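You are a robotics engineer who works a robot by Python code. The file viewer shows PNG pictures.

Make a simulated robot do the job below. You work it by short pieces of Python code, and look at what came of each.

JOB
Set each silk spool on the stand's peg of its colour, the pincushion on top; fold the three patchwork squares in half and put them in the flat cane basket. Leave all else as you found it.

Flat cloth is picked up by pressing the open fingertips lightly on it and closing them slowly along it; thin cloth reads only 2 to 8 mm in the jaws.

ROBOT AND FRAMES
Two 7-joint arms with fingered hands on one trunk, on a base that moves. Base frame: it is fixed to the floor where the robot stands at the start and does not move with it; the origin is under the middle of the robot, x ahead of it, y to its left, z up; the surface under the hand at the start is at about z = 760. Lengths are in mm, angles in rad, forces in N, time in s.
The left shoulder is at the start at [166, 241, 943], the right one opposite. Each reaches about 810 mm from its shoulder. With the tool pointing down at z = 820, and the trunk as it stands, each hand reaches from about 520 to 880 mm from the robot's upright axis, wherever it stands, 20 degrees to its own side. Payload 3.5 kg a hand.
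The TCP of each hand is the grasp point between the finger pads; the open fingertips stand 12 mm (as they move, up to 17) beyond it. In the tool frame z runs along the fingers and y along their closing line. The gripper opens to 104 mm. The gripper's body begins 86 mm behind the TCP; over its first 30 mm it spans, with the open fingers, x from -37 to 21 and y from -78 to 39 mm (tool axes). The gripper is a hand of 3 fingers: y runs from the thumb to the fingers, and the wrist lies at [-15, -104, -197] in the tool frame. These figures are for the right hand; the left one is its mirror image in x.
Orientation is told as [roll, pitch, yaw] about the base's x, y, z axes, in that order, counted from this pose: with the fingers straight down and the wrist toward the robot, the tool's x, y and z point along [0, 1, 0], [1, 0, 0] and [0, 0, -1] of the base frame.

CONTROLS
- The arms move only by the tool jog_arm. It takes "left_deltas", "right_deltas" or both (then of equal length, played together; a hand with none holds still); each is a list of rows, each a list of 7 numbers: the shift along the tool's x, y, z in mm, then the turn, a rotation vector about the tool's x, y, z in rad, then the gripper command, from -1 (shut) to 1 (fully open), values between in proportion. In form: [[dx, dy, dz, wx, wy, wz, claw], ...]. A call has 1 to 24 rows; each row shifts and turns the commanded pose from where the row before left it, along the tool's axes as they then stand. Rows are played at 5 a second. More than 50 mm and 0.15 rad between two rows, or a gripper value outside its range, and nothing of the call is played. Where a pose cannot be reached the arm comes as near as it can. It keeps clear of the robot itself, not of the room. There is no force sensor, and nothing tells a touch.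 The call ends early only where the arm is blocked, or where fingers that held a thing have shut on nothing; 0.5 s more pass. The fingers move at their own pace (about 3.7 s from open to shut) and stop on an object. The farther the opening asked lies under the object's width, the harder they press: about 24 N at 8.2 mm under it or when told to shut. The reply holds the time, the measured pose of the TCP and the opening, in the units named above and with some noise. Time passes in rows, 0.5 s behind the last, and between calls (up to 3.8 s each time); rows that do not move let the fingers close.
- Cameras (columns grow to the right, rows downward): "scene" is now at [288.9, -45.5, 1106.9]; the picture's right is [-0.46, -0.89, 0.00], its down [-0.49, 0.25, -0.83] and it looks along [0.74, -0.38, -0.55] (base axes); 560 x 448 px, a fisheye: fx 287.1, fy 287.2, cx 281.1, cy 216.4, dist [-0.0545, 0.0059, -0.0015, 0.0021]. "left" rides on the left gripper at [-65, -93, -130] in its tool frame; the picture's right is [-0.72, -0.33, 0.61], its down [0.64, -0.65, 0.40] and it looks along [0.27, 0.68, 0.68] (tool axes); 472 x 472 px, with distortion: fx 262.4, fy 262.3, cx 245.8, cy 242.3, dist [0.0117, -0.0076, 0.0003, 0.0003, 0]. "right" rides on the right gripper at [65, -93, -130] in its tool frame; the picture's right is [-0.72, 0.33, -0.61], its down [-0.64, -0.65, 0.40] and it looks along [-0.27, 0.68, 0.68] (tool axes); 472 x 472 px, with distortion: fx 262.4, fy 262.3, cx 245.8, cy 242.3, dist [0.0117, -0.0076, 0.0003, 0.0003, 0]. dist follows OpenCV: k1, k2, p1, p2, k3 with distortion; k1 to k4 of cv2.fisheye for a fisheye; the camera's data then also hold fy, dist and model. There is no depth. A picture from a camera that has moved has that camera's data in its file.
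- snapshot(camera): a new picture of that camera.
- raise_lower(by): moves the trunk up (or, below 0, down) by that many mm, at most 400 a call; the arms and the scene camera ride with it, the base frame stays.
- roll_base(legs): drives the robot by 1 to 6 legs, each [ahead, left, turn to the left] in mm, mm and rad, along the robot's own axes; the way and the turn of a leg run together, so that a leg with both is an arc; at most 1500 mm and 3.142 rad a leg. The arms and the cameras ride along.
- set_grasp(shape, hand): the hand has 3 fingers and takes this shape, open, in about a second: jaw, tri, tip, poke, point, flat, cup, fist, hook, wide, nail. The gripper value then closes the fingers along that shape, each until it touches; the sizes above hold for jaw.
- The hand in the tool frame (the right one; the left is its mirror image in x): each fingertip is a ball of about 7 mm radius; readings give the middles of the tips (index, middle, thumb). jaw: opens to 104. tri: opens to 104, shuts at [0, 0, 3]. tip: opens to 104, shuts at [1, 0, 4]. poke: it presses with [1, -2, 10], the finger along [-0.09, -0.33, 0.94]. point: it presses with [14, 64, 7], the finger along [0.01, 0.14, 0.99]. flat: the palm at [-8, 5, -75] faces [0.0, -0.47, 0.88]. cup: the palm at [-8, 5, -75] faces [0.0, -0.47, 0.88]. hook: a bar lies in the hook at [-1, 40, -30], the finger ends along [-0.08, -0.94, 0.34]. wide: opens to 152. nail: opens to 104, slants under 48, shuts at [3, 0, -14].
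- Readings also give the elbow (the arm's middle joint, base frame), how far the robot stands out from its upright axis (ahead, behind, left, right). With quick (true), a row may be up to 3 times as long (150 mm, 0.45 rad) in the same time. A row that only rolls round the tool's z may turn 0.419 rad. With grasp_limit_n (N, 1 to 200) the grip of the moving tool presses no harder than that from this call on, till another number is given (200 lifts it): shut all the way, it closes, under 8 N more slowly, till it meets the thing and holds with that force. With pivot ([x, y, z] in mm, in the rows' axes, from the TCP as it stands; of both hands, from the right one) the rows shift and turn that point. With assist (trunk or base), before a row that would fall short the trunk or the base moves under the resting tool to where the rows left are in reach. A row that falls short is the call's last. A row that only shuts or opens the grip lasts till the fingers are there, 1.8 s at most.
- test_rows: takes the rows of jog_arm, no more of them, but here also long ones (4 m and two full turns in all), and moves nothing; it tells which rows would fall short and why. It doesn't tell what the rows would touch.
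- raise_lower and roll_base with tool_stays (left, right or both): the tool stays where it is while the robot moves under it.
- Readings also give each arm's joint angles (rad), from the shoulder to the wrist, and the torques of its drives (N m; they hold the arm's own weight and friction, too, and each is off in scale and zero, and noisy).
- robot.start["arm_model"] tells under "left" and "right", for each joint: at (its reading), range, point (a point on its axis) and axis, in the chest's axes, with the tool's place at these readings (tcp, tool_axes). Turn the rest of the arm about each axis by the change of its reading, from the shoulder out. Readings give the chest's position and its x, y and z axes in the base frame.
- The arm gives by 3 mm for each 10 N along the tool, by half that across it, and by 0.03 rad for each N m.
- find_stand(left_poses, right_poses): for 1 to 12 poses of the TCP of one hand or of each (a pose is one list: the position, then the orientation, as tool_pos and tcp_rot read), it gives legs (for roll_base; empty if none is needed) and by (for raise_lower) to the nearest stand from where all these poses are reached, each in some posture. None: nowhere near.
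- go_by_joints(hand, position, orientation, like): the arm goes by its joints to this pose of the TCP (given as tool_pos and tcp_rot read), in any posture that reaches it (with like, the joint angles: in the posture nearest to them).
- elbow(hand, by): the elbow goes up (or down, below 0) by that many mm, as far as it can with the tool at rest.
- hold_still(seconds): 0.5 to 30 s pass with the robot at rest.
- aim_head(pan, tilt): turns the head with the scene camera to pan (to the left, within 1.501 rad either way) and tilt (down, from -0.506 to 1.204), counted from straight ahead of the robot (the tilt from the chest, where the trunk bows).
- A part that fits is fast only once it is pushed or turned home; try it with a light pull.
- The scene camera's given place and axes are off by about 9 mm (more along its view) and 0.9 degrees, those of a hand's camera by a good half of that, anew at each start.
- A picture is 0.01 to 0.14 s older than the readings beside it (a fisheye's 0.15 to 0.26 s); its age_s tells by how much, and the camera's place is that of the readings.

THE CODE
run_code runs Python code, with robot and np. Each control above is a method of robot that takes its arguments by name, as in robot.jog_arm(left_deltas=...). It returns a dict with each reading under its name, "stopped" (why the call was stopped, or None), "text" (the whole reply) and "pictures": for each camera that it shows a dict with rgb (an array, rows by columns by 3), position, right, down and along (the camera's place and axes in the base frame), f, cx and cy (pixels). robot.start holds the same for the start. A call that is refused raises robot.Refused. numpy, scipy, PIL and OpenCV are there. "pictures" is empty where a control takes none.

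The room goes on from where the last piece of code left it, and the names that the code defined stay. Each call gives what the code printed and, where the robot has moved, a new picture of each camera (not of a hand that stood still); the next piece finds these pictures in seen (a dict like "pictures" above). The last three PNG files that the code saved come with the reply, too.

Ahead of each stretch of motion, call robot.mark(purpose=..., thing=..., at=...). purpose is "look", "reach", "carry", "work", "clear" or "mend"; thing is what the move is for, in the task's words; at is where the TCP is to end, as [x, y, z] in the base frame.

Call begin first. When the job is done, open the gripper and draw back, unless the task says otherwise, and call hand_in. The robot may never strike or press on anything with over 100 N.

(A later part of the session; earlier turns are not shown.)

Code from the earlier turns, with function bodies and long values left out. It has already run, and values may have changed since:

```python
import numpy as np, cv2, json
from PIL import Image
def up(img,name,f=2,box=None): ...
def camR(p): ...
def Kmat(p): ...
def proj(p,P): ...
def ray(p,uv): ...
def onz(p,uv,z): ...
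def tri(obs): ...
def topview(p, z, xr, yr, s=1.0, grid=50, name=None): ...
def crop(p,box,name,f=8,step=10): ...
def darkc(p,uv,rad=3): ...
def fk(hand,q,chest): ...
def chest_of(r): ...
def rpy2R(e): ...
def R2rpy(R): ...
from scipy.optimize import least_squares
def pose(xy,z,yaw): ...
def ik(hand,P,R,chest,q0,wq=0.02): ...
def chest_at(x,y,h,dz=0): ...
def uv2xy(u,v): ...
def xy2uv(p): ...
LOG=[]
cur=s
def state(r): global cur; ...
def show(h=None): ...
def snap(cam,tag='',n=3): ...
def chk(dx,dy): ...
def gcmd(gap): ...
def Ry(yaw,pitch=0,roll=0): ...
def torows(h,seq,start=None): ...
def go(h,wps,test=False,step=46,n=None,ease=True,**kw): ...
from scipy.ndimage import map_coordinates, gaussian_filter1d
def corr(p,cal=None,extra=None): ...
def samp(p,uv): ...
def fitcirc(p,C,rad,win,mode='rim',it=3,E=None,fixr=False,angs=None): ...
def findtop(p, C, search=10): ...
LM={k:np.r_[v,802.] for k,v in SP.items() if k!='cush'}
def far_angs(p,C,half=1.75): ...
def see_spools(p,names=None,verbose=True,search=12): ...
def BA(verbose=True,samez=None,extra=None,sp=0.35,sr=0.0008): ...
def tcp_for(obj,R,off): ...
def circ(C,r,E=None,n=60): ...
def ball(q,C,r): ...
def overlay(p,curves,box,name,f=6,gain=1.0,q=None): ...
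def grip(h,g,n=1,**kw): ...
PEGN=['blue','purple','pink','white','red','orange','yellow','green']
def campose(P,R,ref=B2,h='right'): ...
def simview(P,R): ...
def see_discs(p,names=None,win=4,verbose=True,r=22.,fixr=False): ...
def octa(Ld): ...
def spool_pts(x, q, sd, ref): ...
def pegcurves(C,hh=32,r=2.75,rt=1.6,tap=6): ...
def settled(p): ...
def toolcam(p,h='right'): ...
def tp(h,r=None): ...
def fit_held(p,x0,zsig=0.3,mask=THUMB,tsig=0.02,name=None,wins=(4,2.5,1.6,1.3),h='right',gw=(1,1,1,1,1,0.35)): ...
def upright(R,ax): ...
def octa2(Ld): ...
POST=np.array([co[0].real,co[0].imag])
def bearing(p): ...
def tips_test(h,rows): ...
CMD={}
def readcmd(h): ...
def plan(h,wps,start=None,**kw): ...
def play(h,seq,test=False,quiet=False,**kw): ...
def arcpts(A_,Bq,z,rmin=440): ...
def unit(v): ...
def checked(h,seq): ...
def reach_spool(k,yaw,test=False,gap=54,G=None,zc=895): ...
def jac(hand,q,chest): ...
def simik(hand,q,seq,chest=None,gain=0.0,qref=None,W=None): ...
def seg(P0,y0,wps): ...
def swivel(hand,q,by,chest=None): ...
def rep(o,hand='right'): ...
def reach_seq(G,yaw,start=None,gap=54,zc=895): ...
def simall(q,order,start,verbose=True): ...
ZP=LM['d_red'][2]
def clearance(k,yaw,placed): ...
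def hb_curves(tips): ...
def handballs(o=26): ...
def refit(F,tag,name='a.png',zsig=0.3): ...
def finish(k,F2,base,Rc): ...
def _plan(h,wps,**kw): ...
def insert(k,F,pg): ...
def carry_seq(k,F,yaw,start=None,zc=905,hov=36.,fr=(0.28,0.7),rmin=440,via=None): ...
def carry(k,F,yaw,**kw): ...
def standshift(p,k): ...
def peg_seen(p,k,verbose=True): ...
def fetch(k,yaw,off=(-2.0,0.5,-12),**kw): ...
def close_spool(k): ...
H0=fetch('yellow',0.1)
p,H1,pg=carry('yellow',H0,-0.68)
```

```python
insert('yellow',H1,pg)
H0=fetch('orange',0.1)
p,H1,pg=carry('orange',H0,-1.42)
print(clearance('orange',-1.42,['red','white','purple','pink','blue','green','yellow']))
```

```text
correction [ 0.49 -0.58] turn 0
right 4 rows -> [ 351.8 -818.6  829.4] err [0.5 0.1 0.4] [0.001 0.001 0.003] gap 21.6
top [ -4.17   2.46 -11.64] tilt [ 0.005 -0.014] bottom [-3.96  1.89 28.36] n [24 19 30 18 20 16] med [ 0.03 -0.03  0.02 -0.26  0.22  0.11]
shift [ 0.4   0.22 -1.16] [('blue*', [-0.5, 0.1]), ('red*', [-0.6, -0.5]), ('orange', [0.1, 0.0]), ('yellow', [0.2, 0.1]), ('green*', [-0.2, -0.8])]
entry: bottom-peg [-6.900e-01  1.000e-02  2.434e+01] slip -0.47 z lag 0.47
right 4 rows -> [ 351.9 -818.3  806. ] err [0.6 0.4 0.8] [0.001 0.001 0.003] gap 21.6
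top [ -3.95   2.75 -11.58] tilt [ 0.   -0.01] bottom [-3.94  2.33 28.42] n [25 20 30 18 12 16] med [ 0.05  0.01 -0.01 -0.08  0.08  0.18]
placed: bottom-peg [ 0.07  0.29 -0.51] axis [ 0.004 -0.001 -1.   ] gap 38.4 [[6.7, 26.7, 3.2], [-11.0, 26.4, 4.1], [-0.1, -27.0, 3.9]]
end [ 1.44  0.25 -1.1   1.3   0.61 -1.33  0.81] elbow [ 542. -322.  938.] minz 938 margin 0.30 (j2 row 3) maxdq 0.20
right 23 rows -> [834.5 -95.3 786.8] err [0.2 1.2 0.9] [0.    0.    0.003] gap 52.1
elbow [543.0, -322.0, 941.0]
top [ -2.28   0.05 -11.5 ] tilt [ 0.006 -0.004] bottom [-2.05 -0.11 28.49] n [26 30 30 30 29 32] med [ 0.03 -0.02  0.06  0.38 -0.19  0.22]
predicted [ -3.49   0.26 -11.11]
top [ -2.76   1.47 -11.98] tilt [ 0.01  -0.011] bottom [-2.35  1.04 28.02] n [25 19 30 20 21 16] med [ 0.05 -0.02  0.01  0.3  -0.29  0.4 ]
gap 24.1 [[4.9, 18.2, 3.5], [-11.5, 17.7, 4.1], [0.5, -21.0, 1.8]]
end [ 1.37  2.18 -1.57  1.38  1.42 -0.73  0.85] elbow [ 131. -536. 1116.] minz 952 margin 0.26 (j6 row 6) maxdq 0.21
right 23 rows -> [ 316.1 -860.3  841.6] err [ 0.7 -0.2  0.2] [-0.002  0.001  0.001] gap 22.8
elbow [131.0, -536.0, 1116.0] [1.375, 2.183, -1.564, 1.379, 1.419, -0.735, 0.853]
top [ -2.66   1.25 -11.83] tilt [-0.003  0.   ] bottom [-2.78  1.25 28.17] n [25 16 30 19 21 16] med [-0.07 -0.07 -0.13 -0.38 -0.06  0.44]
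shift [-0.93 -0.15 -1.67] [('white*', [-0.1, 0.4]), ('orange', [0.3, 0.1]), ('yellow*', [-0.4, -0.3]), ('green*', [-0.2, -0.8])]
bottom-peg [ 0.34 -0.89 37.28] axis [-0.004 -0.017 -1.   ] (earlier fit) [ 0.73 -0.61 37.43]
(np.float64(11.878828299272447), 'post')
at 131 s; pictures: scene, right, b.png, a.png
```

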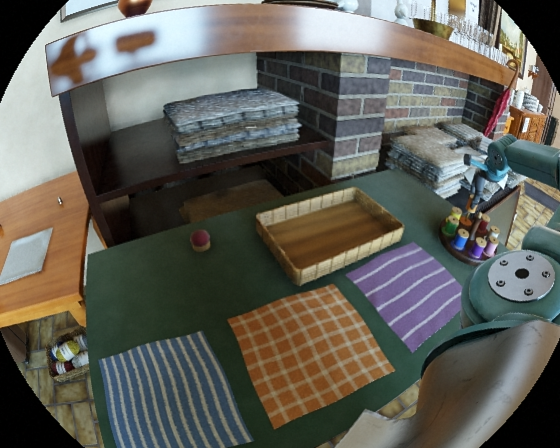

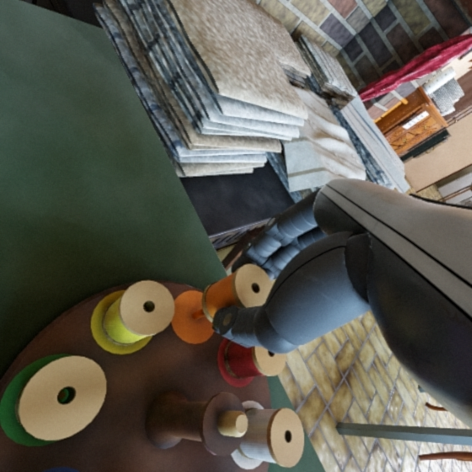

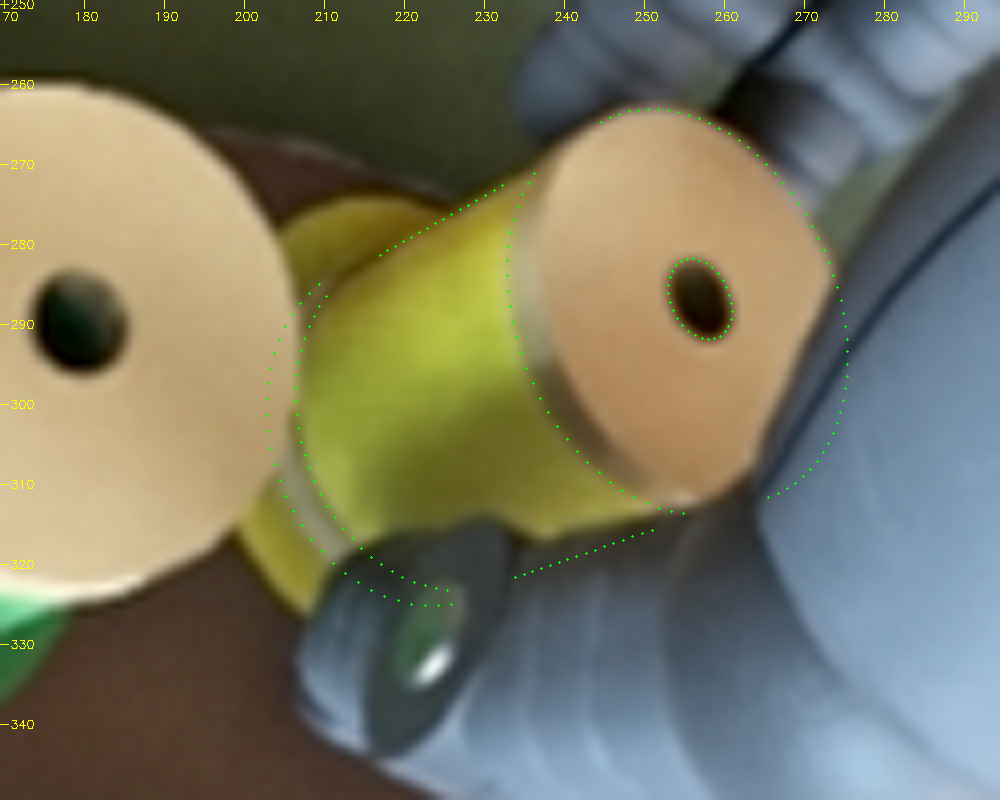

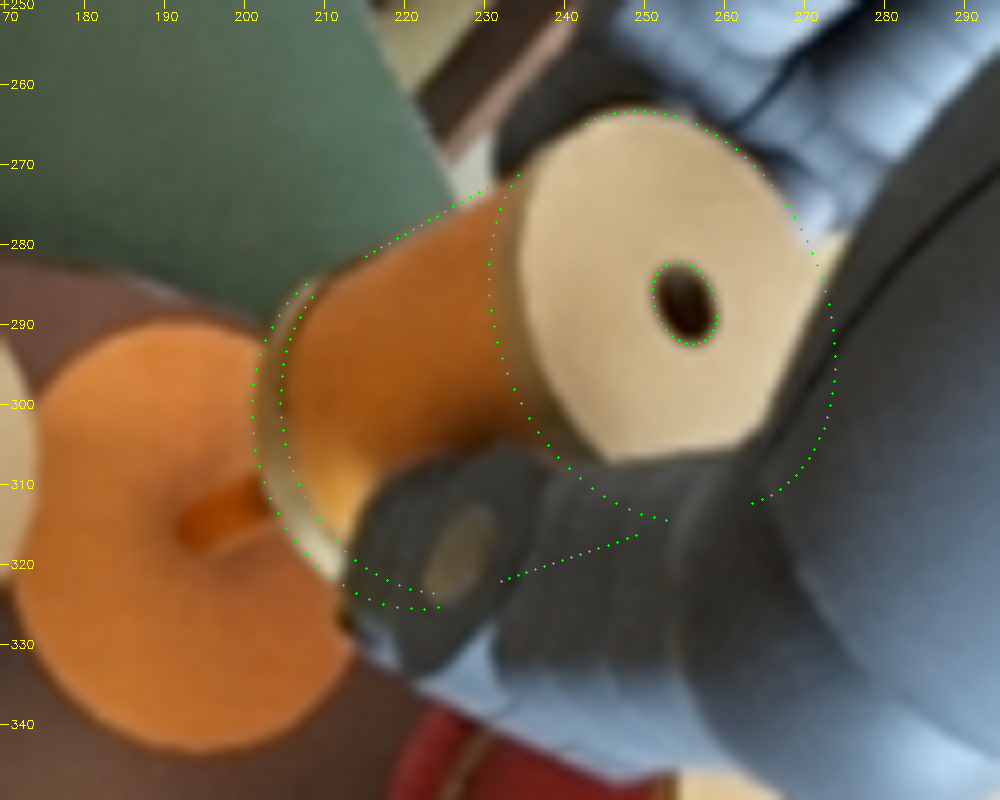

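```python
insert('orange',H1,pg)
import os
cu=np.array([801,-341,775.])
ims=[];ids=[]
for p_ in LOG:
    if p_['cam']!='right' and p_['id']!=2: continue
    q=corr(p_); u=proj(q,cu); d=np.linalg.norm(cu-q['position'])
    if 30<u[0]<445 and 30<u[1]<445 and d<420:
        print(p_['id'],p_['tag'],u.round(),round(d))
        x0,y0=int(u[0])-45,int(u[1])-45; im=np.zeros((90,90,3),np.uint8); sub=p_['rgb'][max(y0,0):y0+90,max(x0,0):x0+90]; im[:sub.shape[0],:sub.shape[1]]=sub
        im=cv2.resize((255*(im/255.)**0.7).astype(np.uint8),None,fx=4,fy=4,interpolation=cv2.INTER_CUBIC); cv2.putText(im,str(p_['id']),(5,20),0,0.7,(255,255,0),2); ims.append(im)
while len(ims)%4: ims.append(np.zeros_like(ims[0]))
Image.fromarray(np.vstack([np.hstack(ims[i:i+4]) for i in range(0,len(ims),4)])).save('c.png')
```

```text
correction [-0.34  0.89] turn [ 0.017 -0.004  0.   ]
right 4 rows -> [ 315.7 -859.2  828.9] err [0.8 0.5 1.2] [-0.003  0.002  0.001] gap 22.3
top [ -2.67   1.69 -11.24] tilt [-0.018 -0.014] bottom [-3.39  1.14 28.75] n [26 18 30 19 20 16] med [ 0.07 -0.13 -0.07 -0.34  0.21 -0.05]
shift [-1.17  0.13 -1.36] [('white*', [-0.1, 0.5]), ('orange', [0.4, 0.1]), ('yellow*', [-0.4, -0.4]), ('green*', [-0.2, -1.0])]
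entry: bottom-peg [-0.54  0.27 23.68] slip 0.59 z lag 1.32
right 4 rows -> [ 315.5 -859.2  806.4] err [0.6 0.5 1.8] [-0.005  0.002  0.001] gap 21.8
top [ -2.45   1.16 -12.35] tilt [ 0.004 -0.008] bottom [-2.28  0.85 27.65] n [25 18 30 17 17 14] med [ 0.05 -0.04 -0.13  0.3  -0.16  0.43]
placed: bottom-peg [-0.58  0.98  0.11] axis [ 0.002  0.004 -1.   ] gap 37.2 [[6.2, 27.2, 3.7], [-11.4, 27.1, 3.9], [-0.6, -27.5, 3.1]]
6 app1 [199. 234.] 355
7 pre red [262. 222.] 237
8 held red on table [262. 222.] 237
14 pre white [386. 422.] 303
15 held white [386. 422.] 303
17 held white 2 [386. 422.] 302
26 pre pink [325. 280.] 276
27 held pink [325. 280.] 276
31 pre blue [246. 129.] 306
32 held blue [246. 129.] 306
36 pre green [406. 362.] 373
37 held green [406. 362.] 372
at 135 s; pictures: scene, right, a.png, b.png, c.png
```

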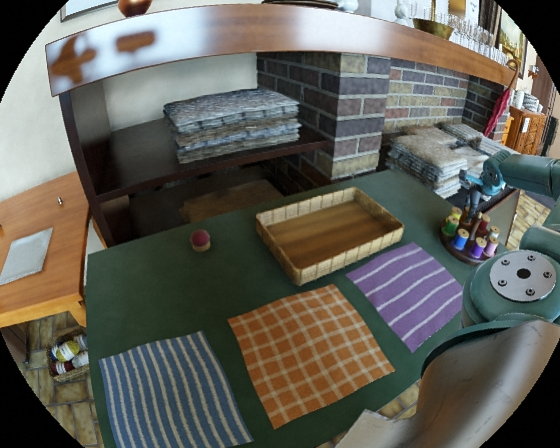

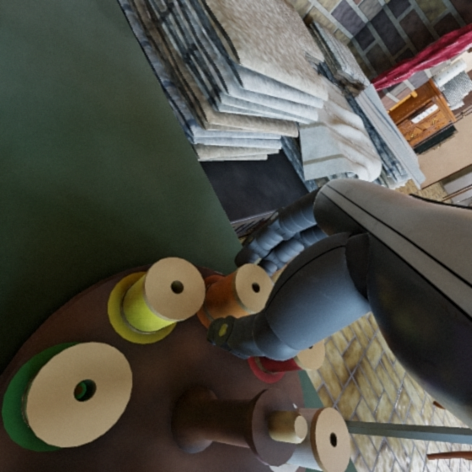

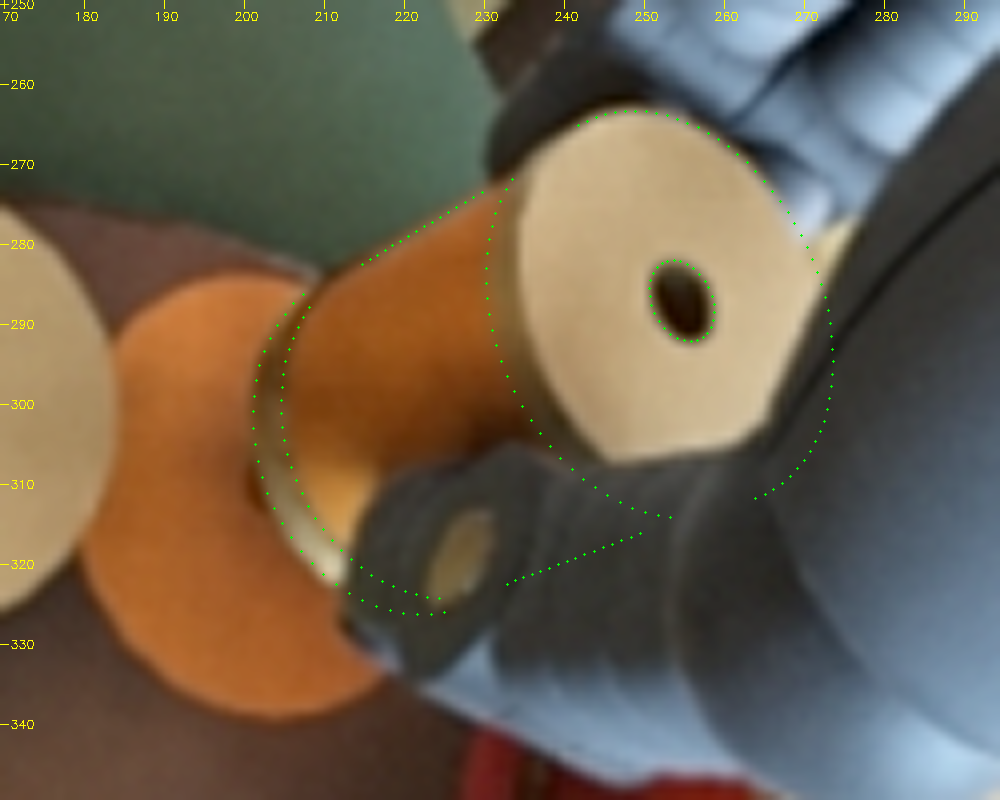

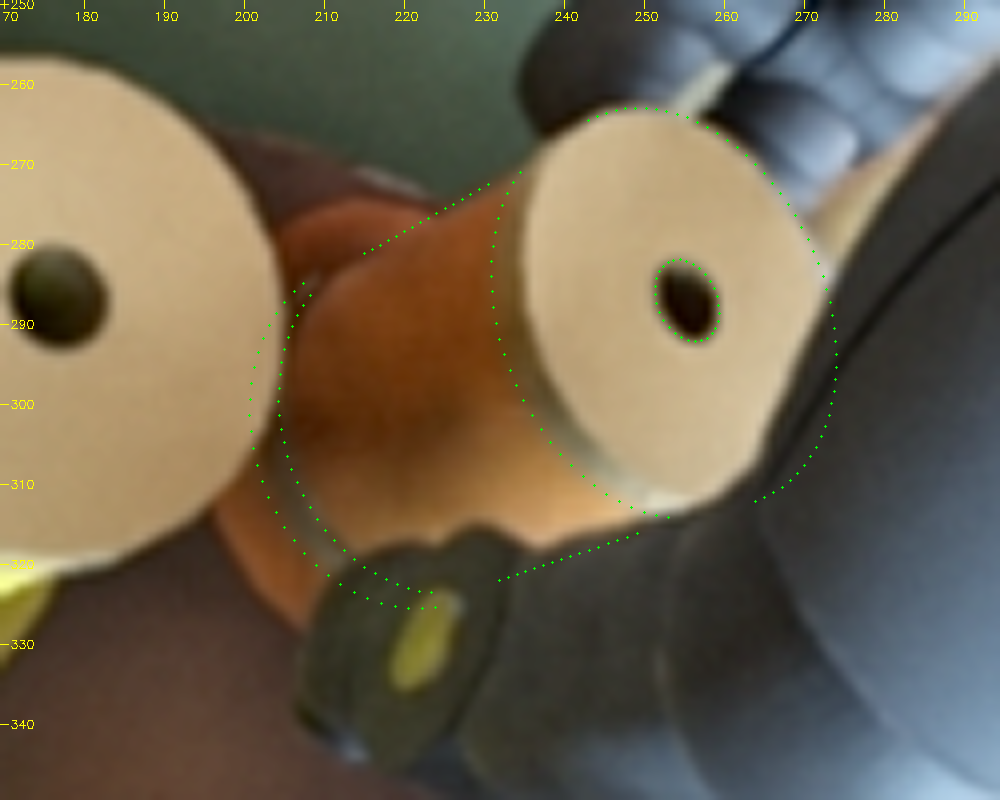

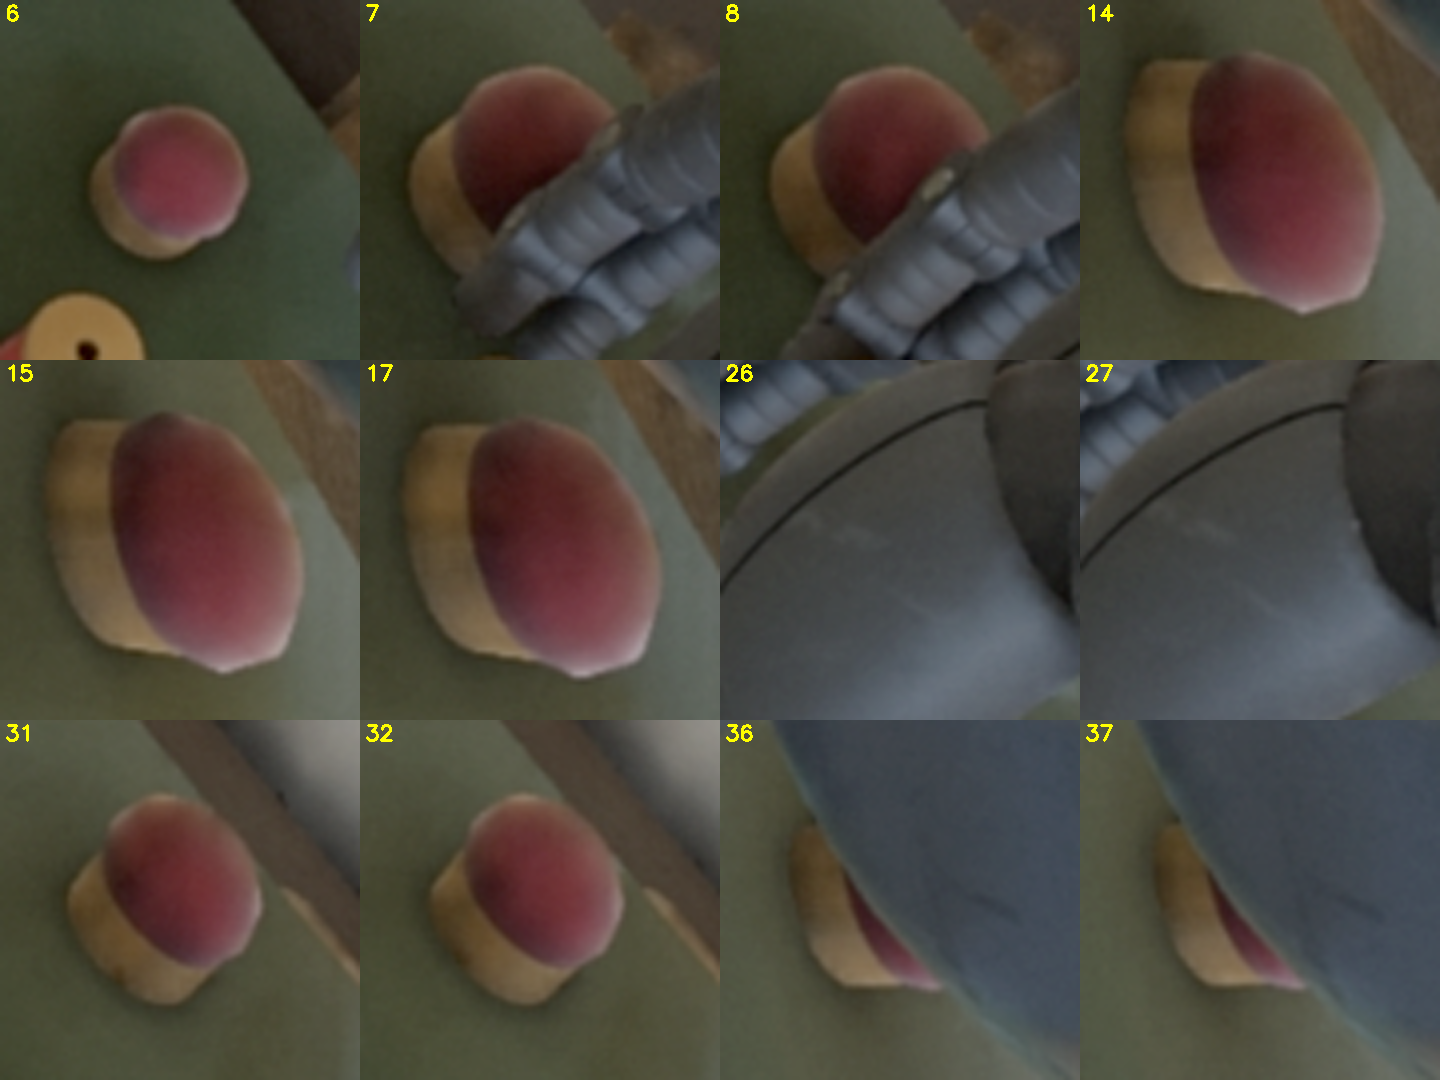

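```python
ZT=757.9
for i in(6,7,14,31):
    q=corr(LOG[i]); C=np.array([801.5,-341,ZT]); a=fitcirc(q,C,21,4,it=4,angs=far_angs(q,C,1.35)+np.pi); print(i,a['C'].round(2),round(a['r'],2),round(a['med'],2))
for i in(9,10,11,12,13):
    q=corr(LOG[i]); print(i,proj(q,np.r_[POST,860]).round(1),proj(q,np.r_[POST,846]).round(1))
X,e=tri([(corr(LOG[9]),(285.2,429.2)),(corr(LOG[10]),(123.6,319.8)),(corr(LOG[13]),(188.9,294.6))]); print('pin top',X.round(2),e)
for i in(9,10,11,13,18):
    q=corr(LOG[i]); a=fitcirc(q,X,3.8,1.5,it=3); print(i,'pin top',a['C'].round(2),round(a['r'],2),round(a['med'],2))
for z in(842,844,846,848):
    for i in(9,10,13):
        q=corr(LOG[i]); a=fitcirc(q,np.r_[X[:2],z],13,2.5,it=3); print(z,i,'flange',a['C'].round(2),round(a['r'],2),round(a['med'],2))
```

```text
6 [ 799.85 -336.82  757.9 ] 21.08 0.08
7 [ 800.12 -337.76  757.9 ] 21.77 0.2
14 [ 801.37 -338.22  757.9 ] 21.38 0.22
31 [ 799.5  -336.87  757.9 ] 21.04 0.15
9 [289.5 429.4] [276.4 427.9]
10 [125.4 317.3] [116.4 323.5]
11 [157.7 312.1] [145.4 319.3]
12 [166.5 309. ] [152.7 316.9]
13 [194.5 291.9] [175.9 302.7]
pin top [ 285.96 -798.41  855.11] [0.30687293149032513, 0.17025967112684748, 0.4365501645799048]
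9 pin top [ 285.56 -798.49  855.11] 3.6 0.16
10 pin top [ 285.25 -798.31  855.11] 4.05 0.15
11 pin top [ 286.01 -798.73  855.11] 3.9 0.17
13 pin top [ 286.1  -798.93  855.11] 3.74 0.16
18 pin top [ 284.55 -797.51  855.11] 3.96 0.14
842 9 flange [ 285.79 -798.23  842.  ] 12.95 0.14
842 10 flange [ 285.8  -797.87  842.  ] 13.1 0.17
842 13 flange [ 286.31 -797.88  842.  ] 13.29 0.21
844 9 flange [ 287.05 -796.85  844.  ] 12.81 0.14
844 10 flange [ 285.79 -797.25  844.  ] 12.92 0.16
844 13 flange [ 286.4  -796.83  844.  ] 13.01 0.2
846 9 flange [ 288.31 -795.48  846.  ] 12.67 0.14
846 10 flange [ 285.78 -796.64  846.  ] 12.73 0.16
846 13 flange [ 286.48 -795.78  846.  ] 12.72 0.2
848 9 flange [ 286.41 -798.29  848.  ] 9.59 0.54
848 10 flange [ 285.74 -796.05  848.  ] 12.56 0.16
848 13 flange [ 286.6  -794.79  848.  ] 12.47 0.17
at 135 s; pictures: none, as the robot has not moved
```

```python
CU=np.array([800.0,-337.3,ZT])
def ell_sil(q,C,a,c,ax=np.array([0,0,1.]),n=60,t=None):
    M=a*np.eye(3)+(c-a)*np.outer(ax,ax); o=np.linalg.solve(M,q['position']-C); d=np.linalg.norm(o); u=o/d
    e1=unit(ax-u*(u@ax)); e2=np.cross(u,e1); t=np.linspace(0,2*np.pi,n) if t is None else t
    return C+(u/d+np.sqrt(1-1/d**2)*(np.cos(t)[:,None]*e1+np.sin(t)[:,None]*e2))@M.T
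ims=[]
for i in(6,7,14,31):
    q=corr(LOG[i]); u=proj(q,CU+[0,0,18]).astype(int); box=(u[0]-42,u[1]-42,u[0]+42,u[1]+42)
    ims.append(overlay(LOG[i],[circ(CU,21),circ(CU+[0,0,18],21),ell_sil(q,CU+[0,0,24],22,13)],box,None,7,1.6))
Image.fromarray(np.vstack([np.hstack(ims[:2]),np.hstack(ims[2:])])).save('a.png')
```

```text
at 135 s; pictures: a.png
```

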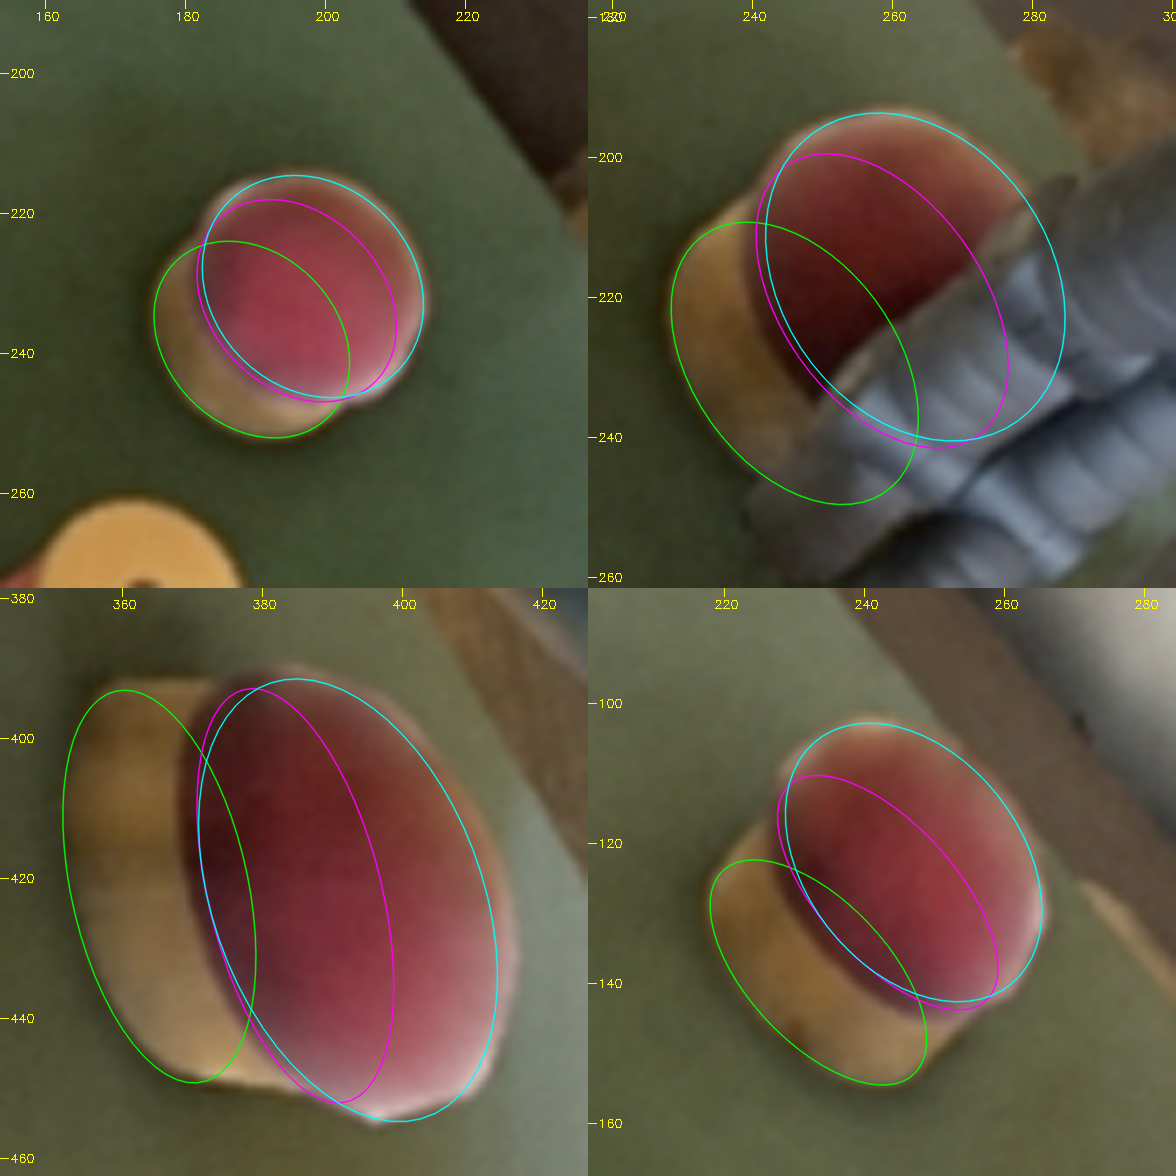

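```python
yg=-0.15; G=tcp_for(CU,Ry(yg),[-2.0,0.5,16.5])
sq=reach_seq(G,yg,gap=68); o=simik('right',cur['right_joint angles'],sq); print(len(sq),rep(o),G); checked('right',sq)
robot.mark(purpose="reach",thing="pincushion",at=G.round().tolist())
play('right',sq); show('right')
K0=snap('right','pre cushion'); q=corr(K0)
overlay(K0,[circ(CU,21),circ(CU+[0,0,16],21),ell_sil(q,CU+[0,0,24],23,13)],(190,220,310,370),'a.png',7,1.6);
```

```text
19 end [ 1.24  0.82 -0.91  1.62  0.71 -1.29  0.8 ] elbow [ 456. -476.  931.] minz 931 margin 0.29 (j2 row 3) maxdq 0.19 [ 799.80449073 -335.24773878  774.4       ]
right 19 rows -> [ 800.2 -334.3  774.7] err [0.4 0.9 0.3] [ 0.002  0.002 -0.   ] gap 70.6
right [800.2, -334.3, 774.7] [0.002, 0.002, -0.15] gap 70.6 tips [[6.4, 40.6, 4.1], [-11.2, 40.7, 3.8], [0.3, -42.3, 3.0]] 
  q [1.248, 0.815, -0.92, 1.62, 0.714, -1.293, 0.805] elbow [457.0, -476.0, 932.0] tau [13.31, 4.77, 5.08, 2.56, -0.25, 0.67, 0.16]
chest [243.9, -32.0, 1051.7] base [139.7, -30.1, 0.004] t 138.7
at 139 s; pictures: scene, right, a.png
```

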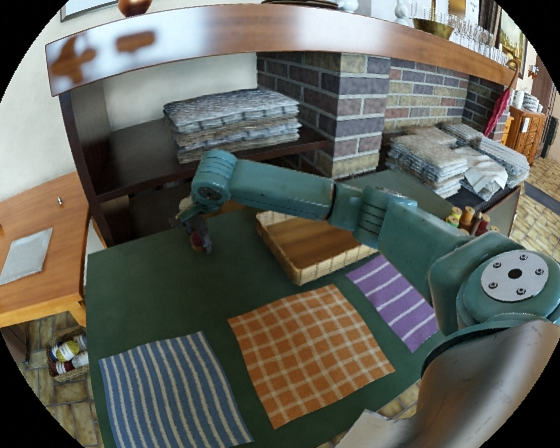

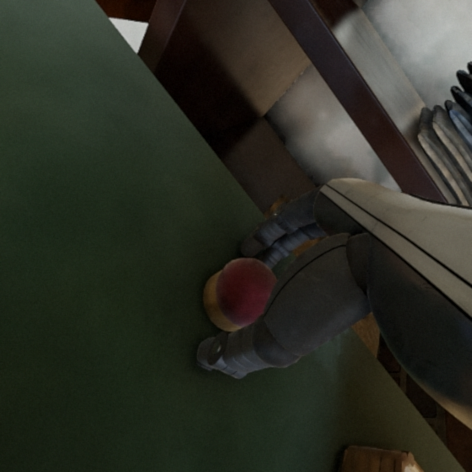

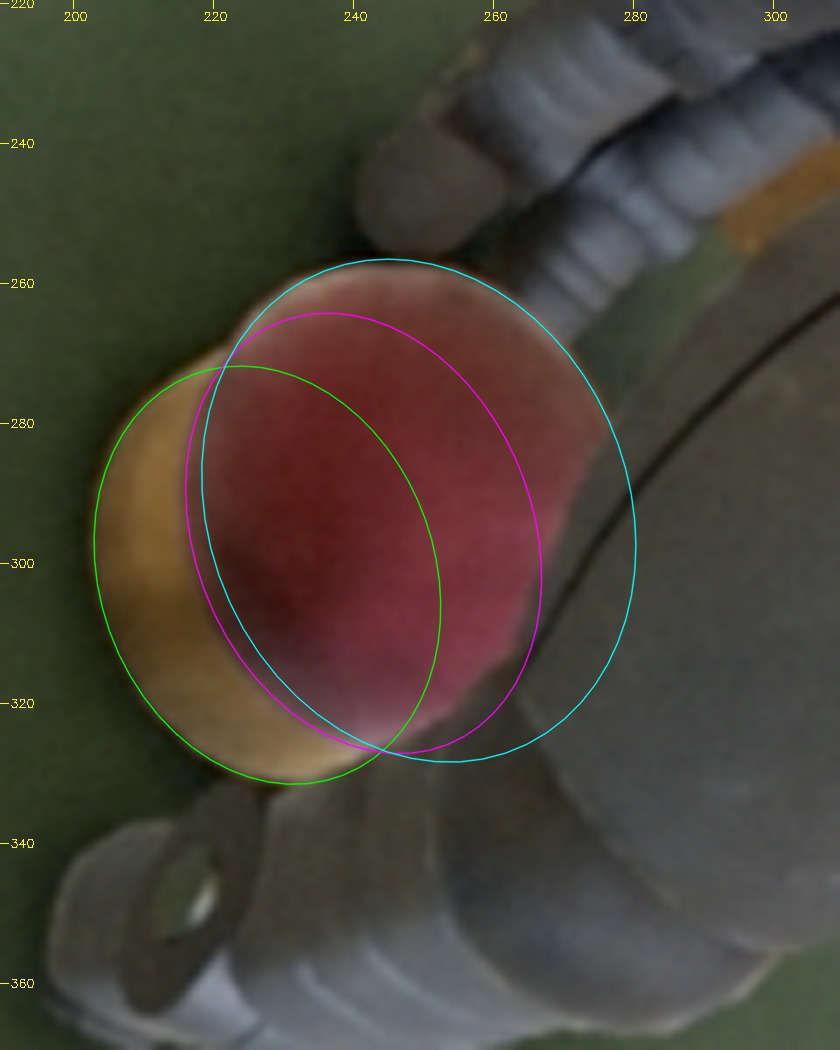

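```python
CD=dict(r=21.,hb=16.5,rb=21.,a=22.6,c=13.,zc=24.)
def cush_pts(x,q,sd,ref):
    ax=unit([x[3],x[4],1.]); d=ref-q['position']; e1=unit(d-ax*(d@ax)); e2=np.cross(ax,e1); out=[];grp=[]
    def arc(z,r,a0,a1,n,g):
        a=np.linspace(a0,a1,n); c=x[:3]-ax*z; f=lambda a:c+r*(np.cos(a)[:,None]*e1+np.sin(a)[:,None]*e2)
        out.append(np.stack([f(a),f(a+0.01)],1)); grp.extend([g]*n)
    arc(0,sd['r'],np.pi-1.35,np.pi+1.35,60,0); arc(sd['hb'],sd['rb'],np.pi-1.1,np.pi+1.1,40,1)
    t=np.linspace(-1.9,1.9,60); C=x[:3]-ax*sd['zc']
    out.append(np.stack([ell_sil(q,C,sd['a'],sd['c'],-ax,t=t),ell_sil(q,C,sd['a'],sd['c'],-ax,t=t+0.01)],1)); grp.extend([2]*60)
    return np.concatenate(out),np.array(grp)
def fit_cush(p,x0,mask,zsig=0.3,tsig=0.03,free=(),name=None,wins=(4,2.5,1.6,1.3)):
    q=toolcam(p); x=np.array(x0,float); sd=dict(CD); xp=x.copy()
    for win in wins:
        ref=x[:3].copy(); S,grp=cush_pts(x,q,sd,ref); uv=proj(q,S); T=uv[:,1]-uv[:,0]; T/=np.linalg.norm(T,axis=1)[:,None]; N=np.stack([-T[:,1],T[:,0]],1); U=uv[:,0]
        ok=np.array([cv2.pointPolygonTest(mask,(float(a),float(b)),False)<0 for a,b in U])
        t=np.linspace(-win,win,41); I=samp(p,U[:,None]+N[:,None]*t[None,:,None]); g=np.linalg.norm(gaussian_filter1d(I,0.35/(t[1]-t[0]),axis=1,order=1,mode='nearest'),axis=-1)/(t[1]-t[0])
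        j=(g*np.exp(-0.5*(t/win/1.2)**2)).argmax(1); gm=g[np.arange(len(j)),j]; ok&=(j>3)&(j<37)&(gm>4)
        Ept=U+N*t[j][:,None]; w=np.clip(gm/20,0,1)**.5
        def f(y):
            s2=dict(sd); s2.update(zip(free,y[5:])); u=proj(q,cush_pts(y[:5],q,s2,ref)[0][:,0])
            return np.r_[(w*((u-Ept)*N).sum(1))[ok]/0.7,(y[2]-xp[2])/zsig,(y[3:5]-xp[3:5])/tsig,(y[5:]-[CD[k] for k in free])/2]
        o=least_squares(f,np.r_[x,[sd[k] for k in free]],loss='soft_l1',f_scale=0.7); x=o.x[:5]; sd.update(zip(free,o.x[5:]))
    e=((proj(q,cush_pts(x,q,sd,ref)[0][:,0])-Ept)*N).sum(1)[ok]
    print('bottom',x[:3].round(2),'tilt',x[3:].round(3),{k:round(float(sd[k]),2) for k in free},'n',np.bincount(grp[ok],minlength=3),'rms',np.round([np.sqrt(np.mean(e[grp[ok]==g_]**2)) if (grp[ok]==g_).any() else 0 for g_ in range(3)],2))
    if name:
        box=(170,235,300,350); im=overlay(p,[],box,None,8,1.4,q); u=proj(q,cush_pts(x,q,sd,x[:3])[0][:,0])
        for a,k in zip(u,ok): cv2.circle(im,tuple(np.round((a-box[:2]+.5)*8-.5).astype(int).tolist()),1,(0,255,0) if k else (255,0,0),-1)
        Image.fromarray(im).save(name)
    return dict(x=x,bot=x[:3],ax=unit([x[3],x[4],1.]),sd=sd)
MO=np.array([(205,334),(222,329),(243,326),(259,312),(266,293),(271,281),(283,266),(320,238),(400,240),(400,400),(197,400)],np.int32)
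P,R=tp('right'); b0=R.T@(CU-P); a0=R.T@[0,0,-1]; print(b0,a0)
F=fit_cush(K0,np.r_[b0,a0[:2]],MO,zsig=0.05,tsig=0.001,free=('hb','a','c','zc'),name='b.png'); CD.update(F['sd']); K0F=F
grip('right',-1,n=2,grasp_limit_n=10); show('right')
K1=snap('right','held cushion')
MH=np.array([(205,326),(210,314),(220,308),(232,308),(243,309),(260,306),(266,293),(271,281),(283,266),(320,238),(400,240),(400,400),(205,400)],np.int32)
K1F=fit_cush(K1,F['x']+[-1,0.5,-0.3,0,0],MH,name='a.png')
```

```text
[-3.11317997  0.37095047 16.68630852] [-0.00198249  0.00143143  0.99999701]
bottom [-2.83  0.43 16.69] tilt [-0.002  0.001] {'hb': 15.64, 'a': 22.8, 'c': 16.73, 'zc': 22.48} n [48 38 28] rms [0.11 0.23 0.26]
right [800.1, -334.6, 775.0] [0.003, 0.0, -0.15] gap 34.3 tips [[5.6, 22.0, 4.5], [-11.1, 21.4, 4.8], [-0.8, -26.3, 2.7]] 
  q [1.248, 0.817, -0.92, 1.621, 0.714, -1.293, 0.806] elbow [457.0, -476.0, 932.0] tau [13.91, 4.14, 5.03, 2.31, -0.18, 0.56, 0.09]
chest [243.9, -32.0, 1051.6] base [139.7, -30.1, 0.004] t 141.0
bottom [-4.26  0.29 16.21] tilt [-0.004 -0.005] {} n [33 21 27] rms [0.13 0.27 0.34]
at 141 s; pictures: scene, right, b.png, a.png
```

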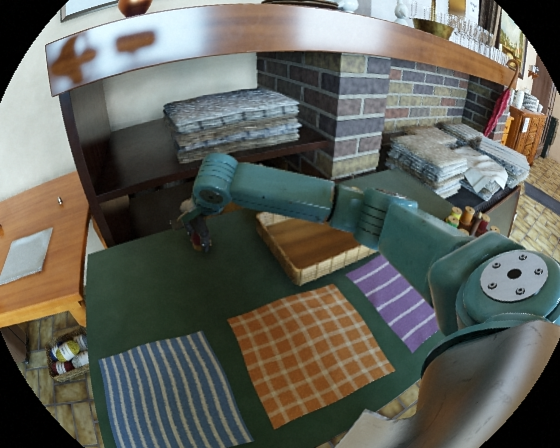

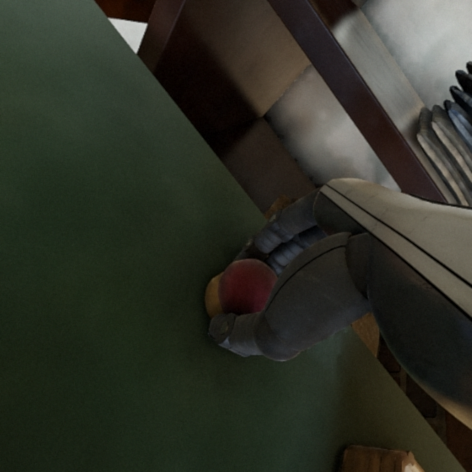

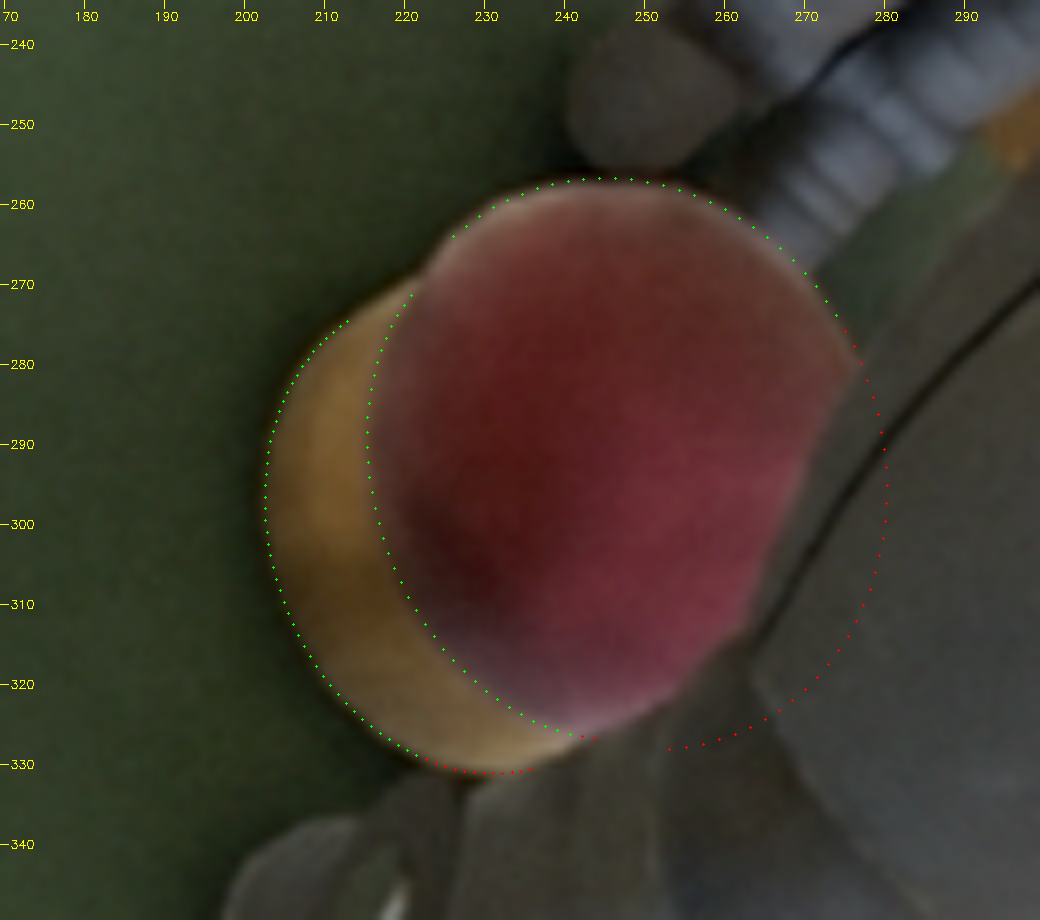

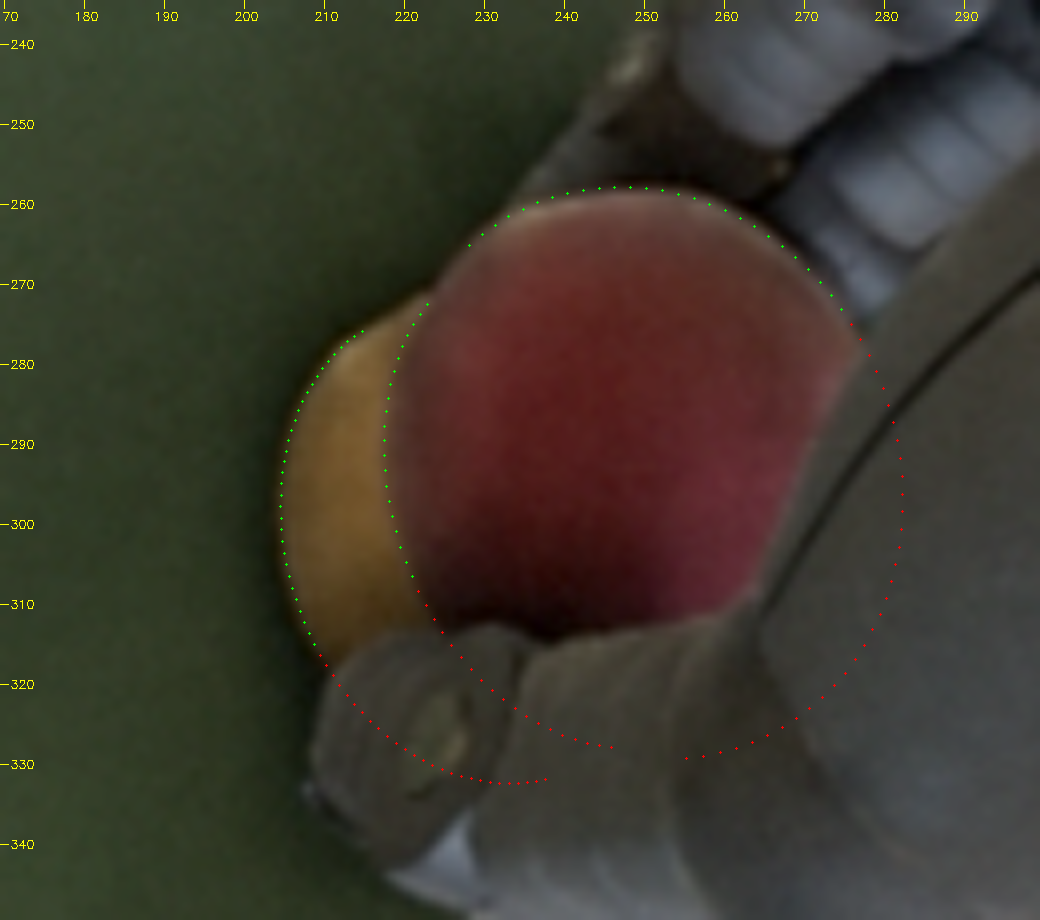

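```python
ZF=842.0; PIN=np.r_[286.1,-798.1,ZF]
def carry_cush(F,yaw,hov=21,zc=915):
    P,R=CMD['right']; y0=R2rpy(R)[2]; Rn=upright(Ry(yaw),F['ax']); T=PIN+[0,0,hov]-Rn@F['bot']+[-1.2,0,-1.2]
    A_=P+[0,0,85]; Bq=np.array([T[0],T[1],zc]); m1,m2=arcpts(A_,Bq,zc)
    wp=[(P+[0,0,48],R),(A_+np.r_[unit((m1-A_)[:2])*25,0],Ry(y0)),(m1-[0,0,20],Ry(y0+.28*(yaw-y0))),(m2,Ry(y0+.7*(yaw-y0))),(Bq+np.r_[unit((m2-Bq)[:2])*18,0],Rn),(T+[0,0,20],Rn),(T,Rn)]
    return _plan('right',wp,step=48.5,start=(P,R))
sq=carry_cush(K1F,-1.45); print(len(sq),rep(simik('right',cur['right_joint angles'],sq))); checked('right',sq)
robot.mark(purpose="carry",thing="pincushion to the top of the stand",at=(sq[-1][0]-[0,0,21]).round().tolist())
play('right',sq); show('right')
K2=snap('right','hover cushion'); K2F=fit_cush(K2,K1F['x'],MH,name='a.png')
def stand3(p):
    standshift(p,'none') if False else None
    q=corr(p); ob=[]; d0=np.array([-0.8,0,-1.])
    for j in PEGN:
        C=LM['d_'+j]+[0,0,40]; u=proj(q,C)
        if not(12<u[0]<460 and 12<u[1]<460): continue
        a=fitcirc(q,C+d0,16.06,3,fixr=True,angs=far_angs(q,C))
        if a is None: continue
        b=fitcirc(q,a['C'],3.2,2,'hole')
        if b is None or np.linalg.norm(a['C']-b['C'])>0.5 or abs(b['r']-3.25)>0.35: continue
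        ob.append((j,C,b['uv']))
    o=least_squares(lambda d:np.r_[np.concatenate([(proj(q,C+d)-u)/0.5 for _,C,u in ob]),(d[2]+0.8)/0.8],d0,loss='soft_l1'); d0=o.x
    print('shift',d0.round(2),[(n,(proj(q,C+d0)-u).round(1).tolist()) for n,C,u in ob]); return d0
d=stand3(K2); q=corr(K2); P,R=tp('right')
a=fitcirc(q,PIN+d,13,2,fixr=True,angs=far_angs(q,PIN,1.1)+np.pi); print('flange',a['C']-PIN,a['med'])
print('bottom-pin',(P+R@K2F['bot']-PIN-d).round(2),(R@K2F['ax']).round(3))
overlay(K2,[circ(PIN+d,13),circ(PIN+d,5),circ(np.r_[(PIN+d)[:2],ZP+d[2]],14)],(150,260,260,360),'b.png',9,1.4);
```

```text
18 end [ 1.4   2.42 -1.49  1.72  1.34 -0.85  0.99] elbow [  78. -493. 1141.] minz 941 margin 0.12 (j2 row 15) maxdq 0.19
right 18 rows -> [ 289.9 -797.   878.6] err [0.9 0.2 0.6] [0.002 0.001 0.003] gap 32.2
right [289.9, -797.0, 878.6] [0.003, -0.003, -1.447] gap 32.2 tips [[6.0, 21.2, 4.4], [-11.6, 22.5, 3.8], [-0.8, -26.3, 2.7]] 
  q [1.433, 2.421, -1.491, 1.716, 1.319, -0.885, 0.977] elbow [75.0, -494.0, 1134.0] tau [-4.91, 6.37, 5.39, -2.29, -0.24, 0.47, 0.16]
chest [243.7, -32.0, 1052.3] base [139.8, -30.1, 0.004] t 145.0
bottom [-4.7  -0.33 16.18] tilt [ 0.014 -0.009] {} n [33 21 27] rms [0.09 0.17 0.45]
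shift [-0.84 -0.22 -1.64] [('blue', [0.1, 0.1]), ('purple', [0.1, 0.2]), ('pink', [0.6, -0.2]), ('orange', [-0.0, 0.3]), ('yellow', [-0.4, -0.1]), ('green', [-0.3, -0.3])]
flange [-1.89261676  0.80953997 -1.63677575] 0.39986200662153126
bottom-pin [ 0.22  0.18 22.26] [ 0.016  0.007 -1.   ]
at 145 s; pictures: scene, right, a.png, b.png
```

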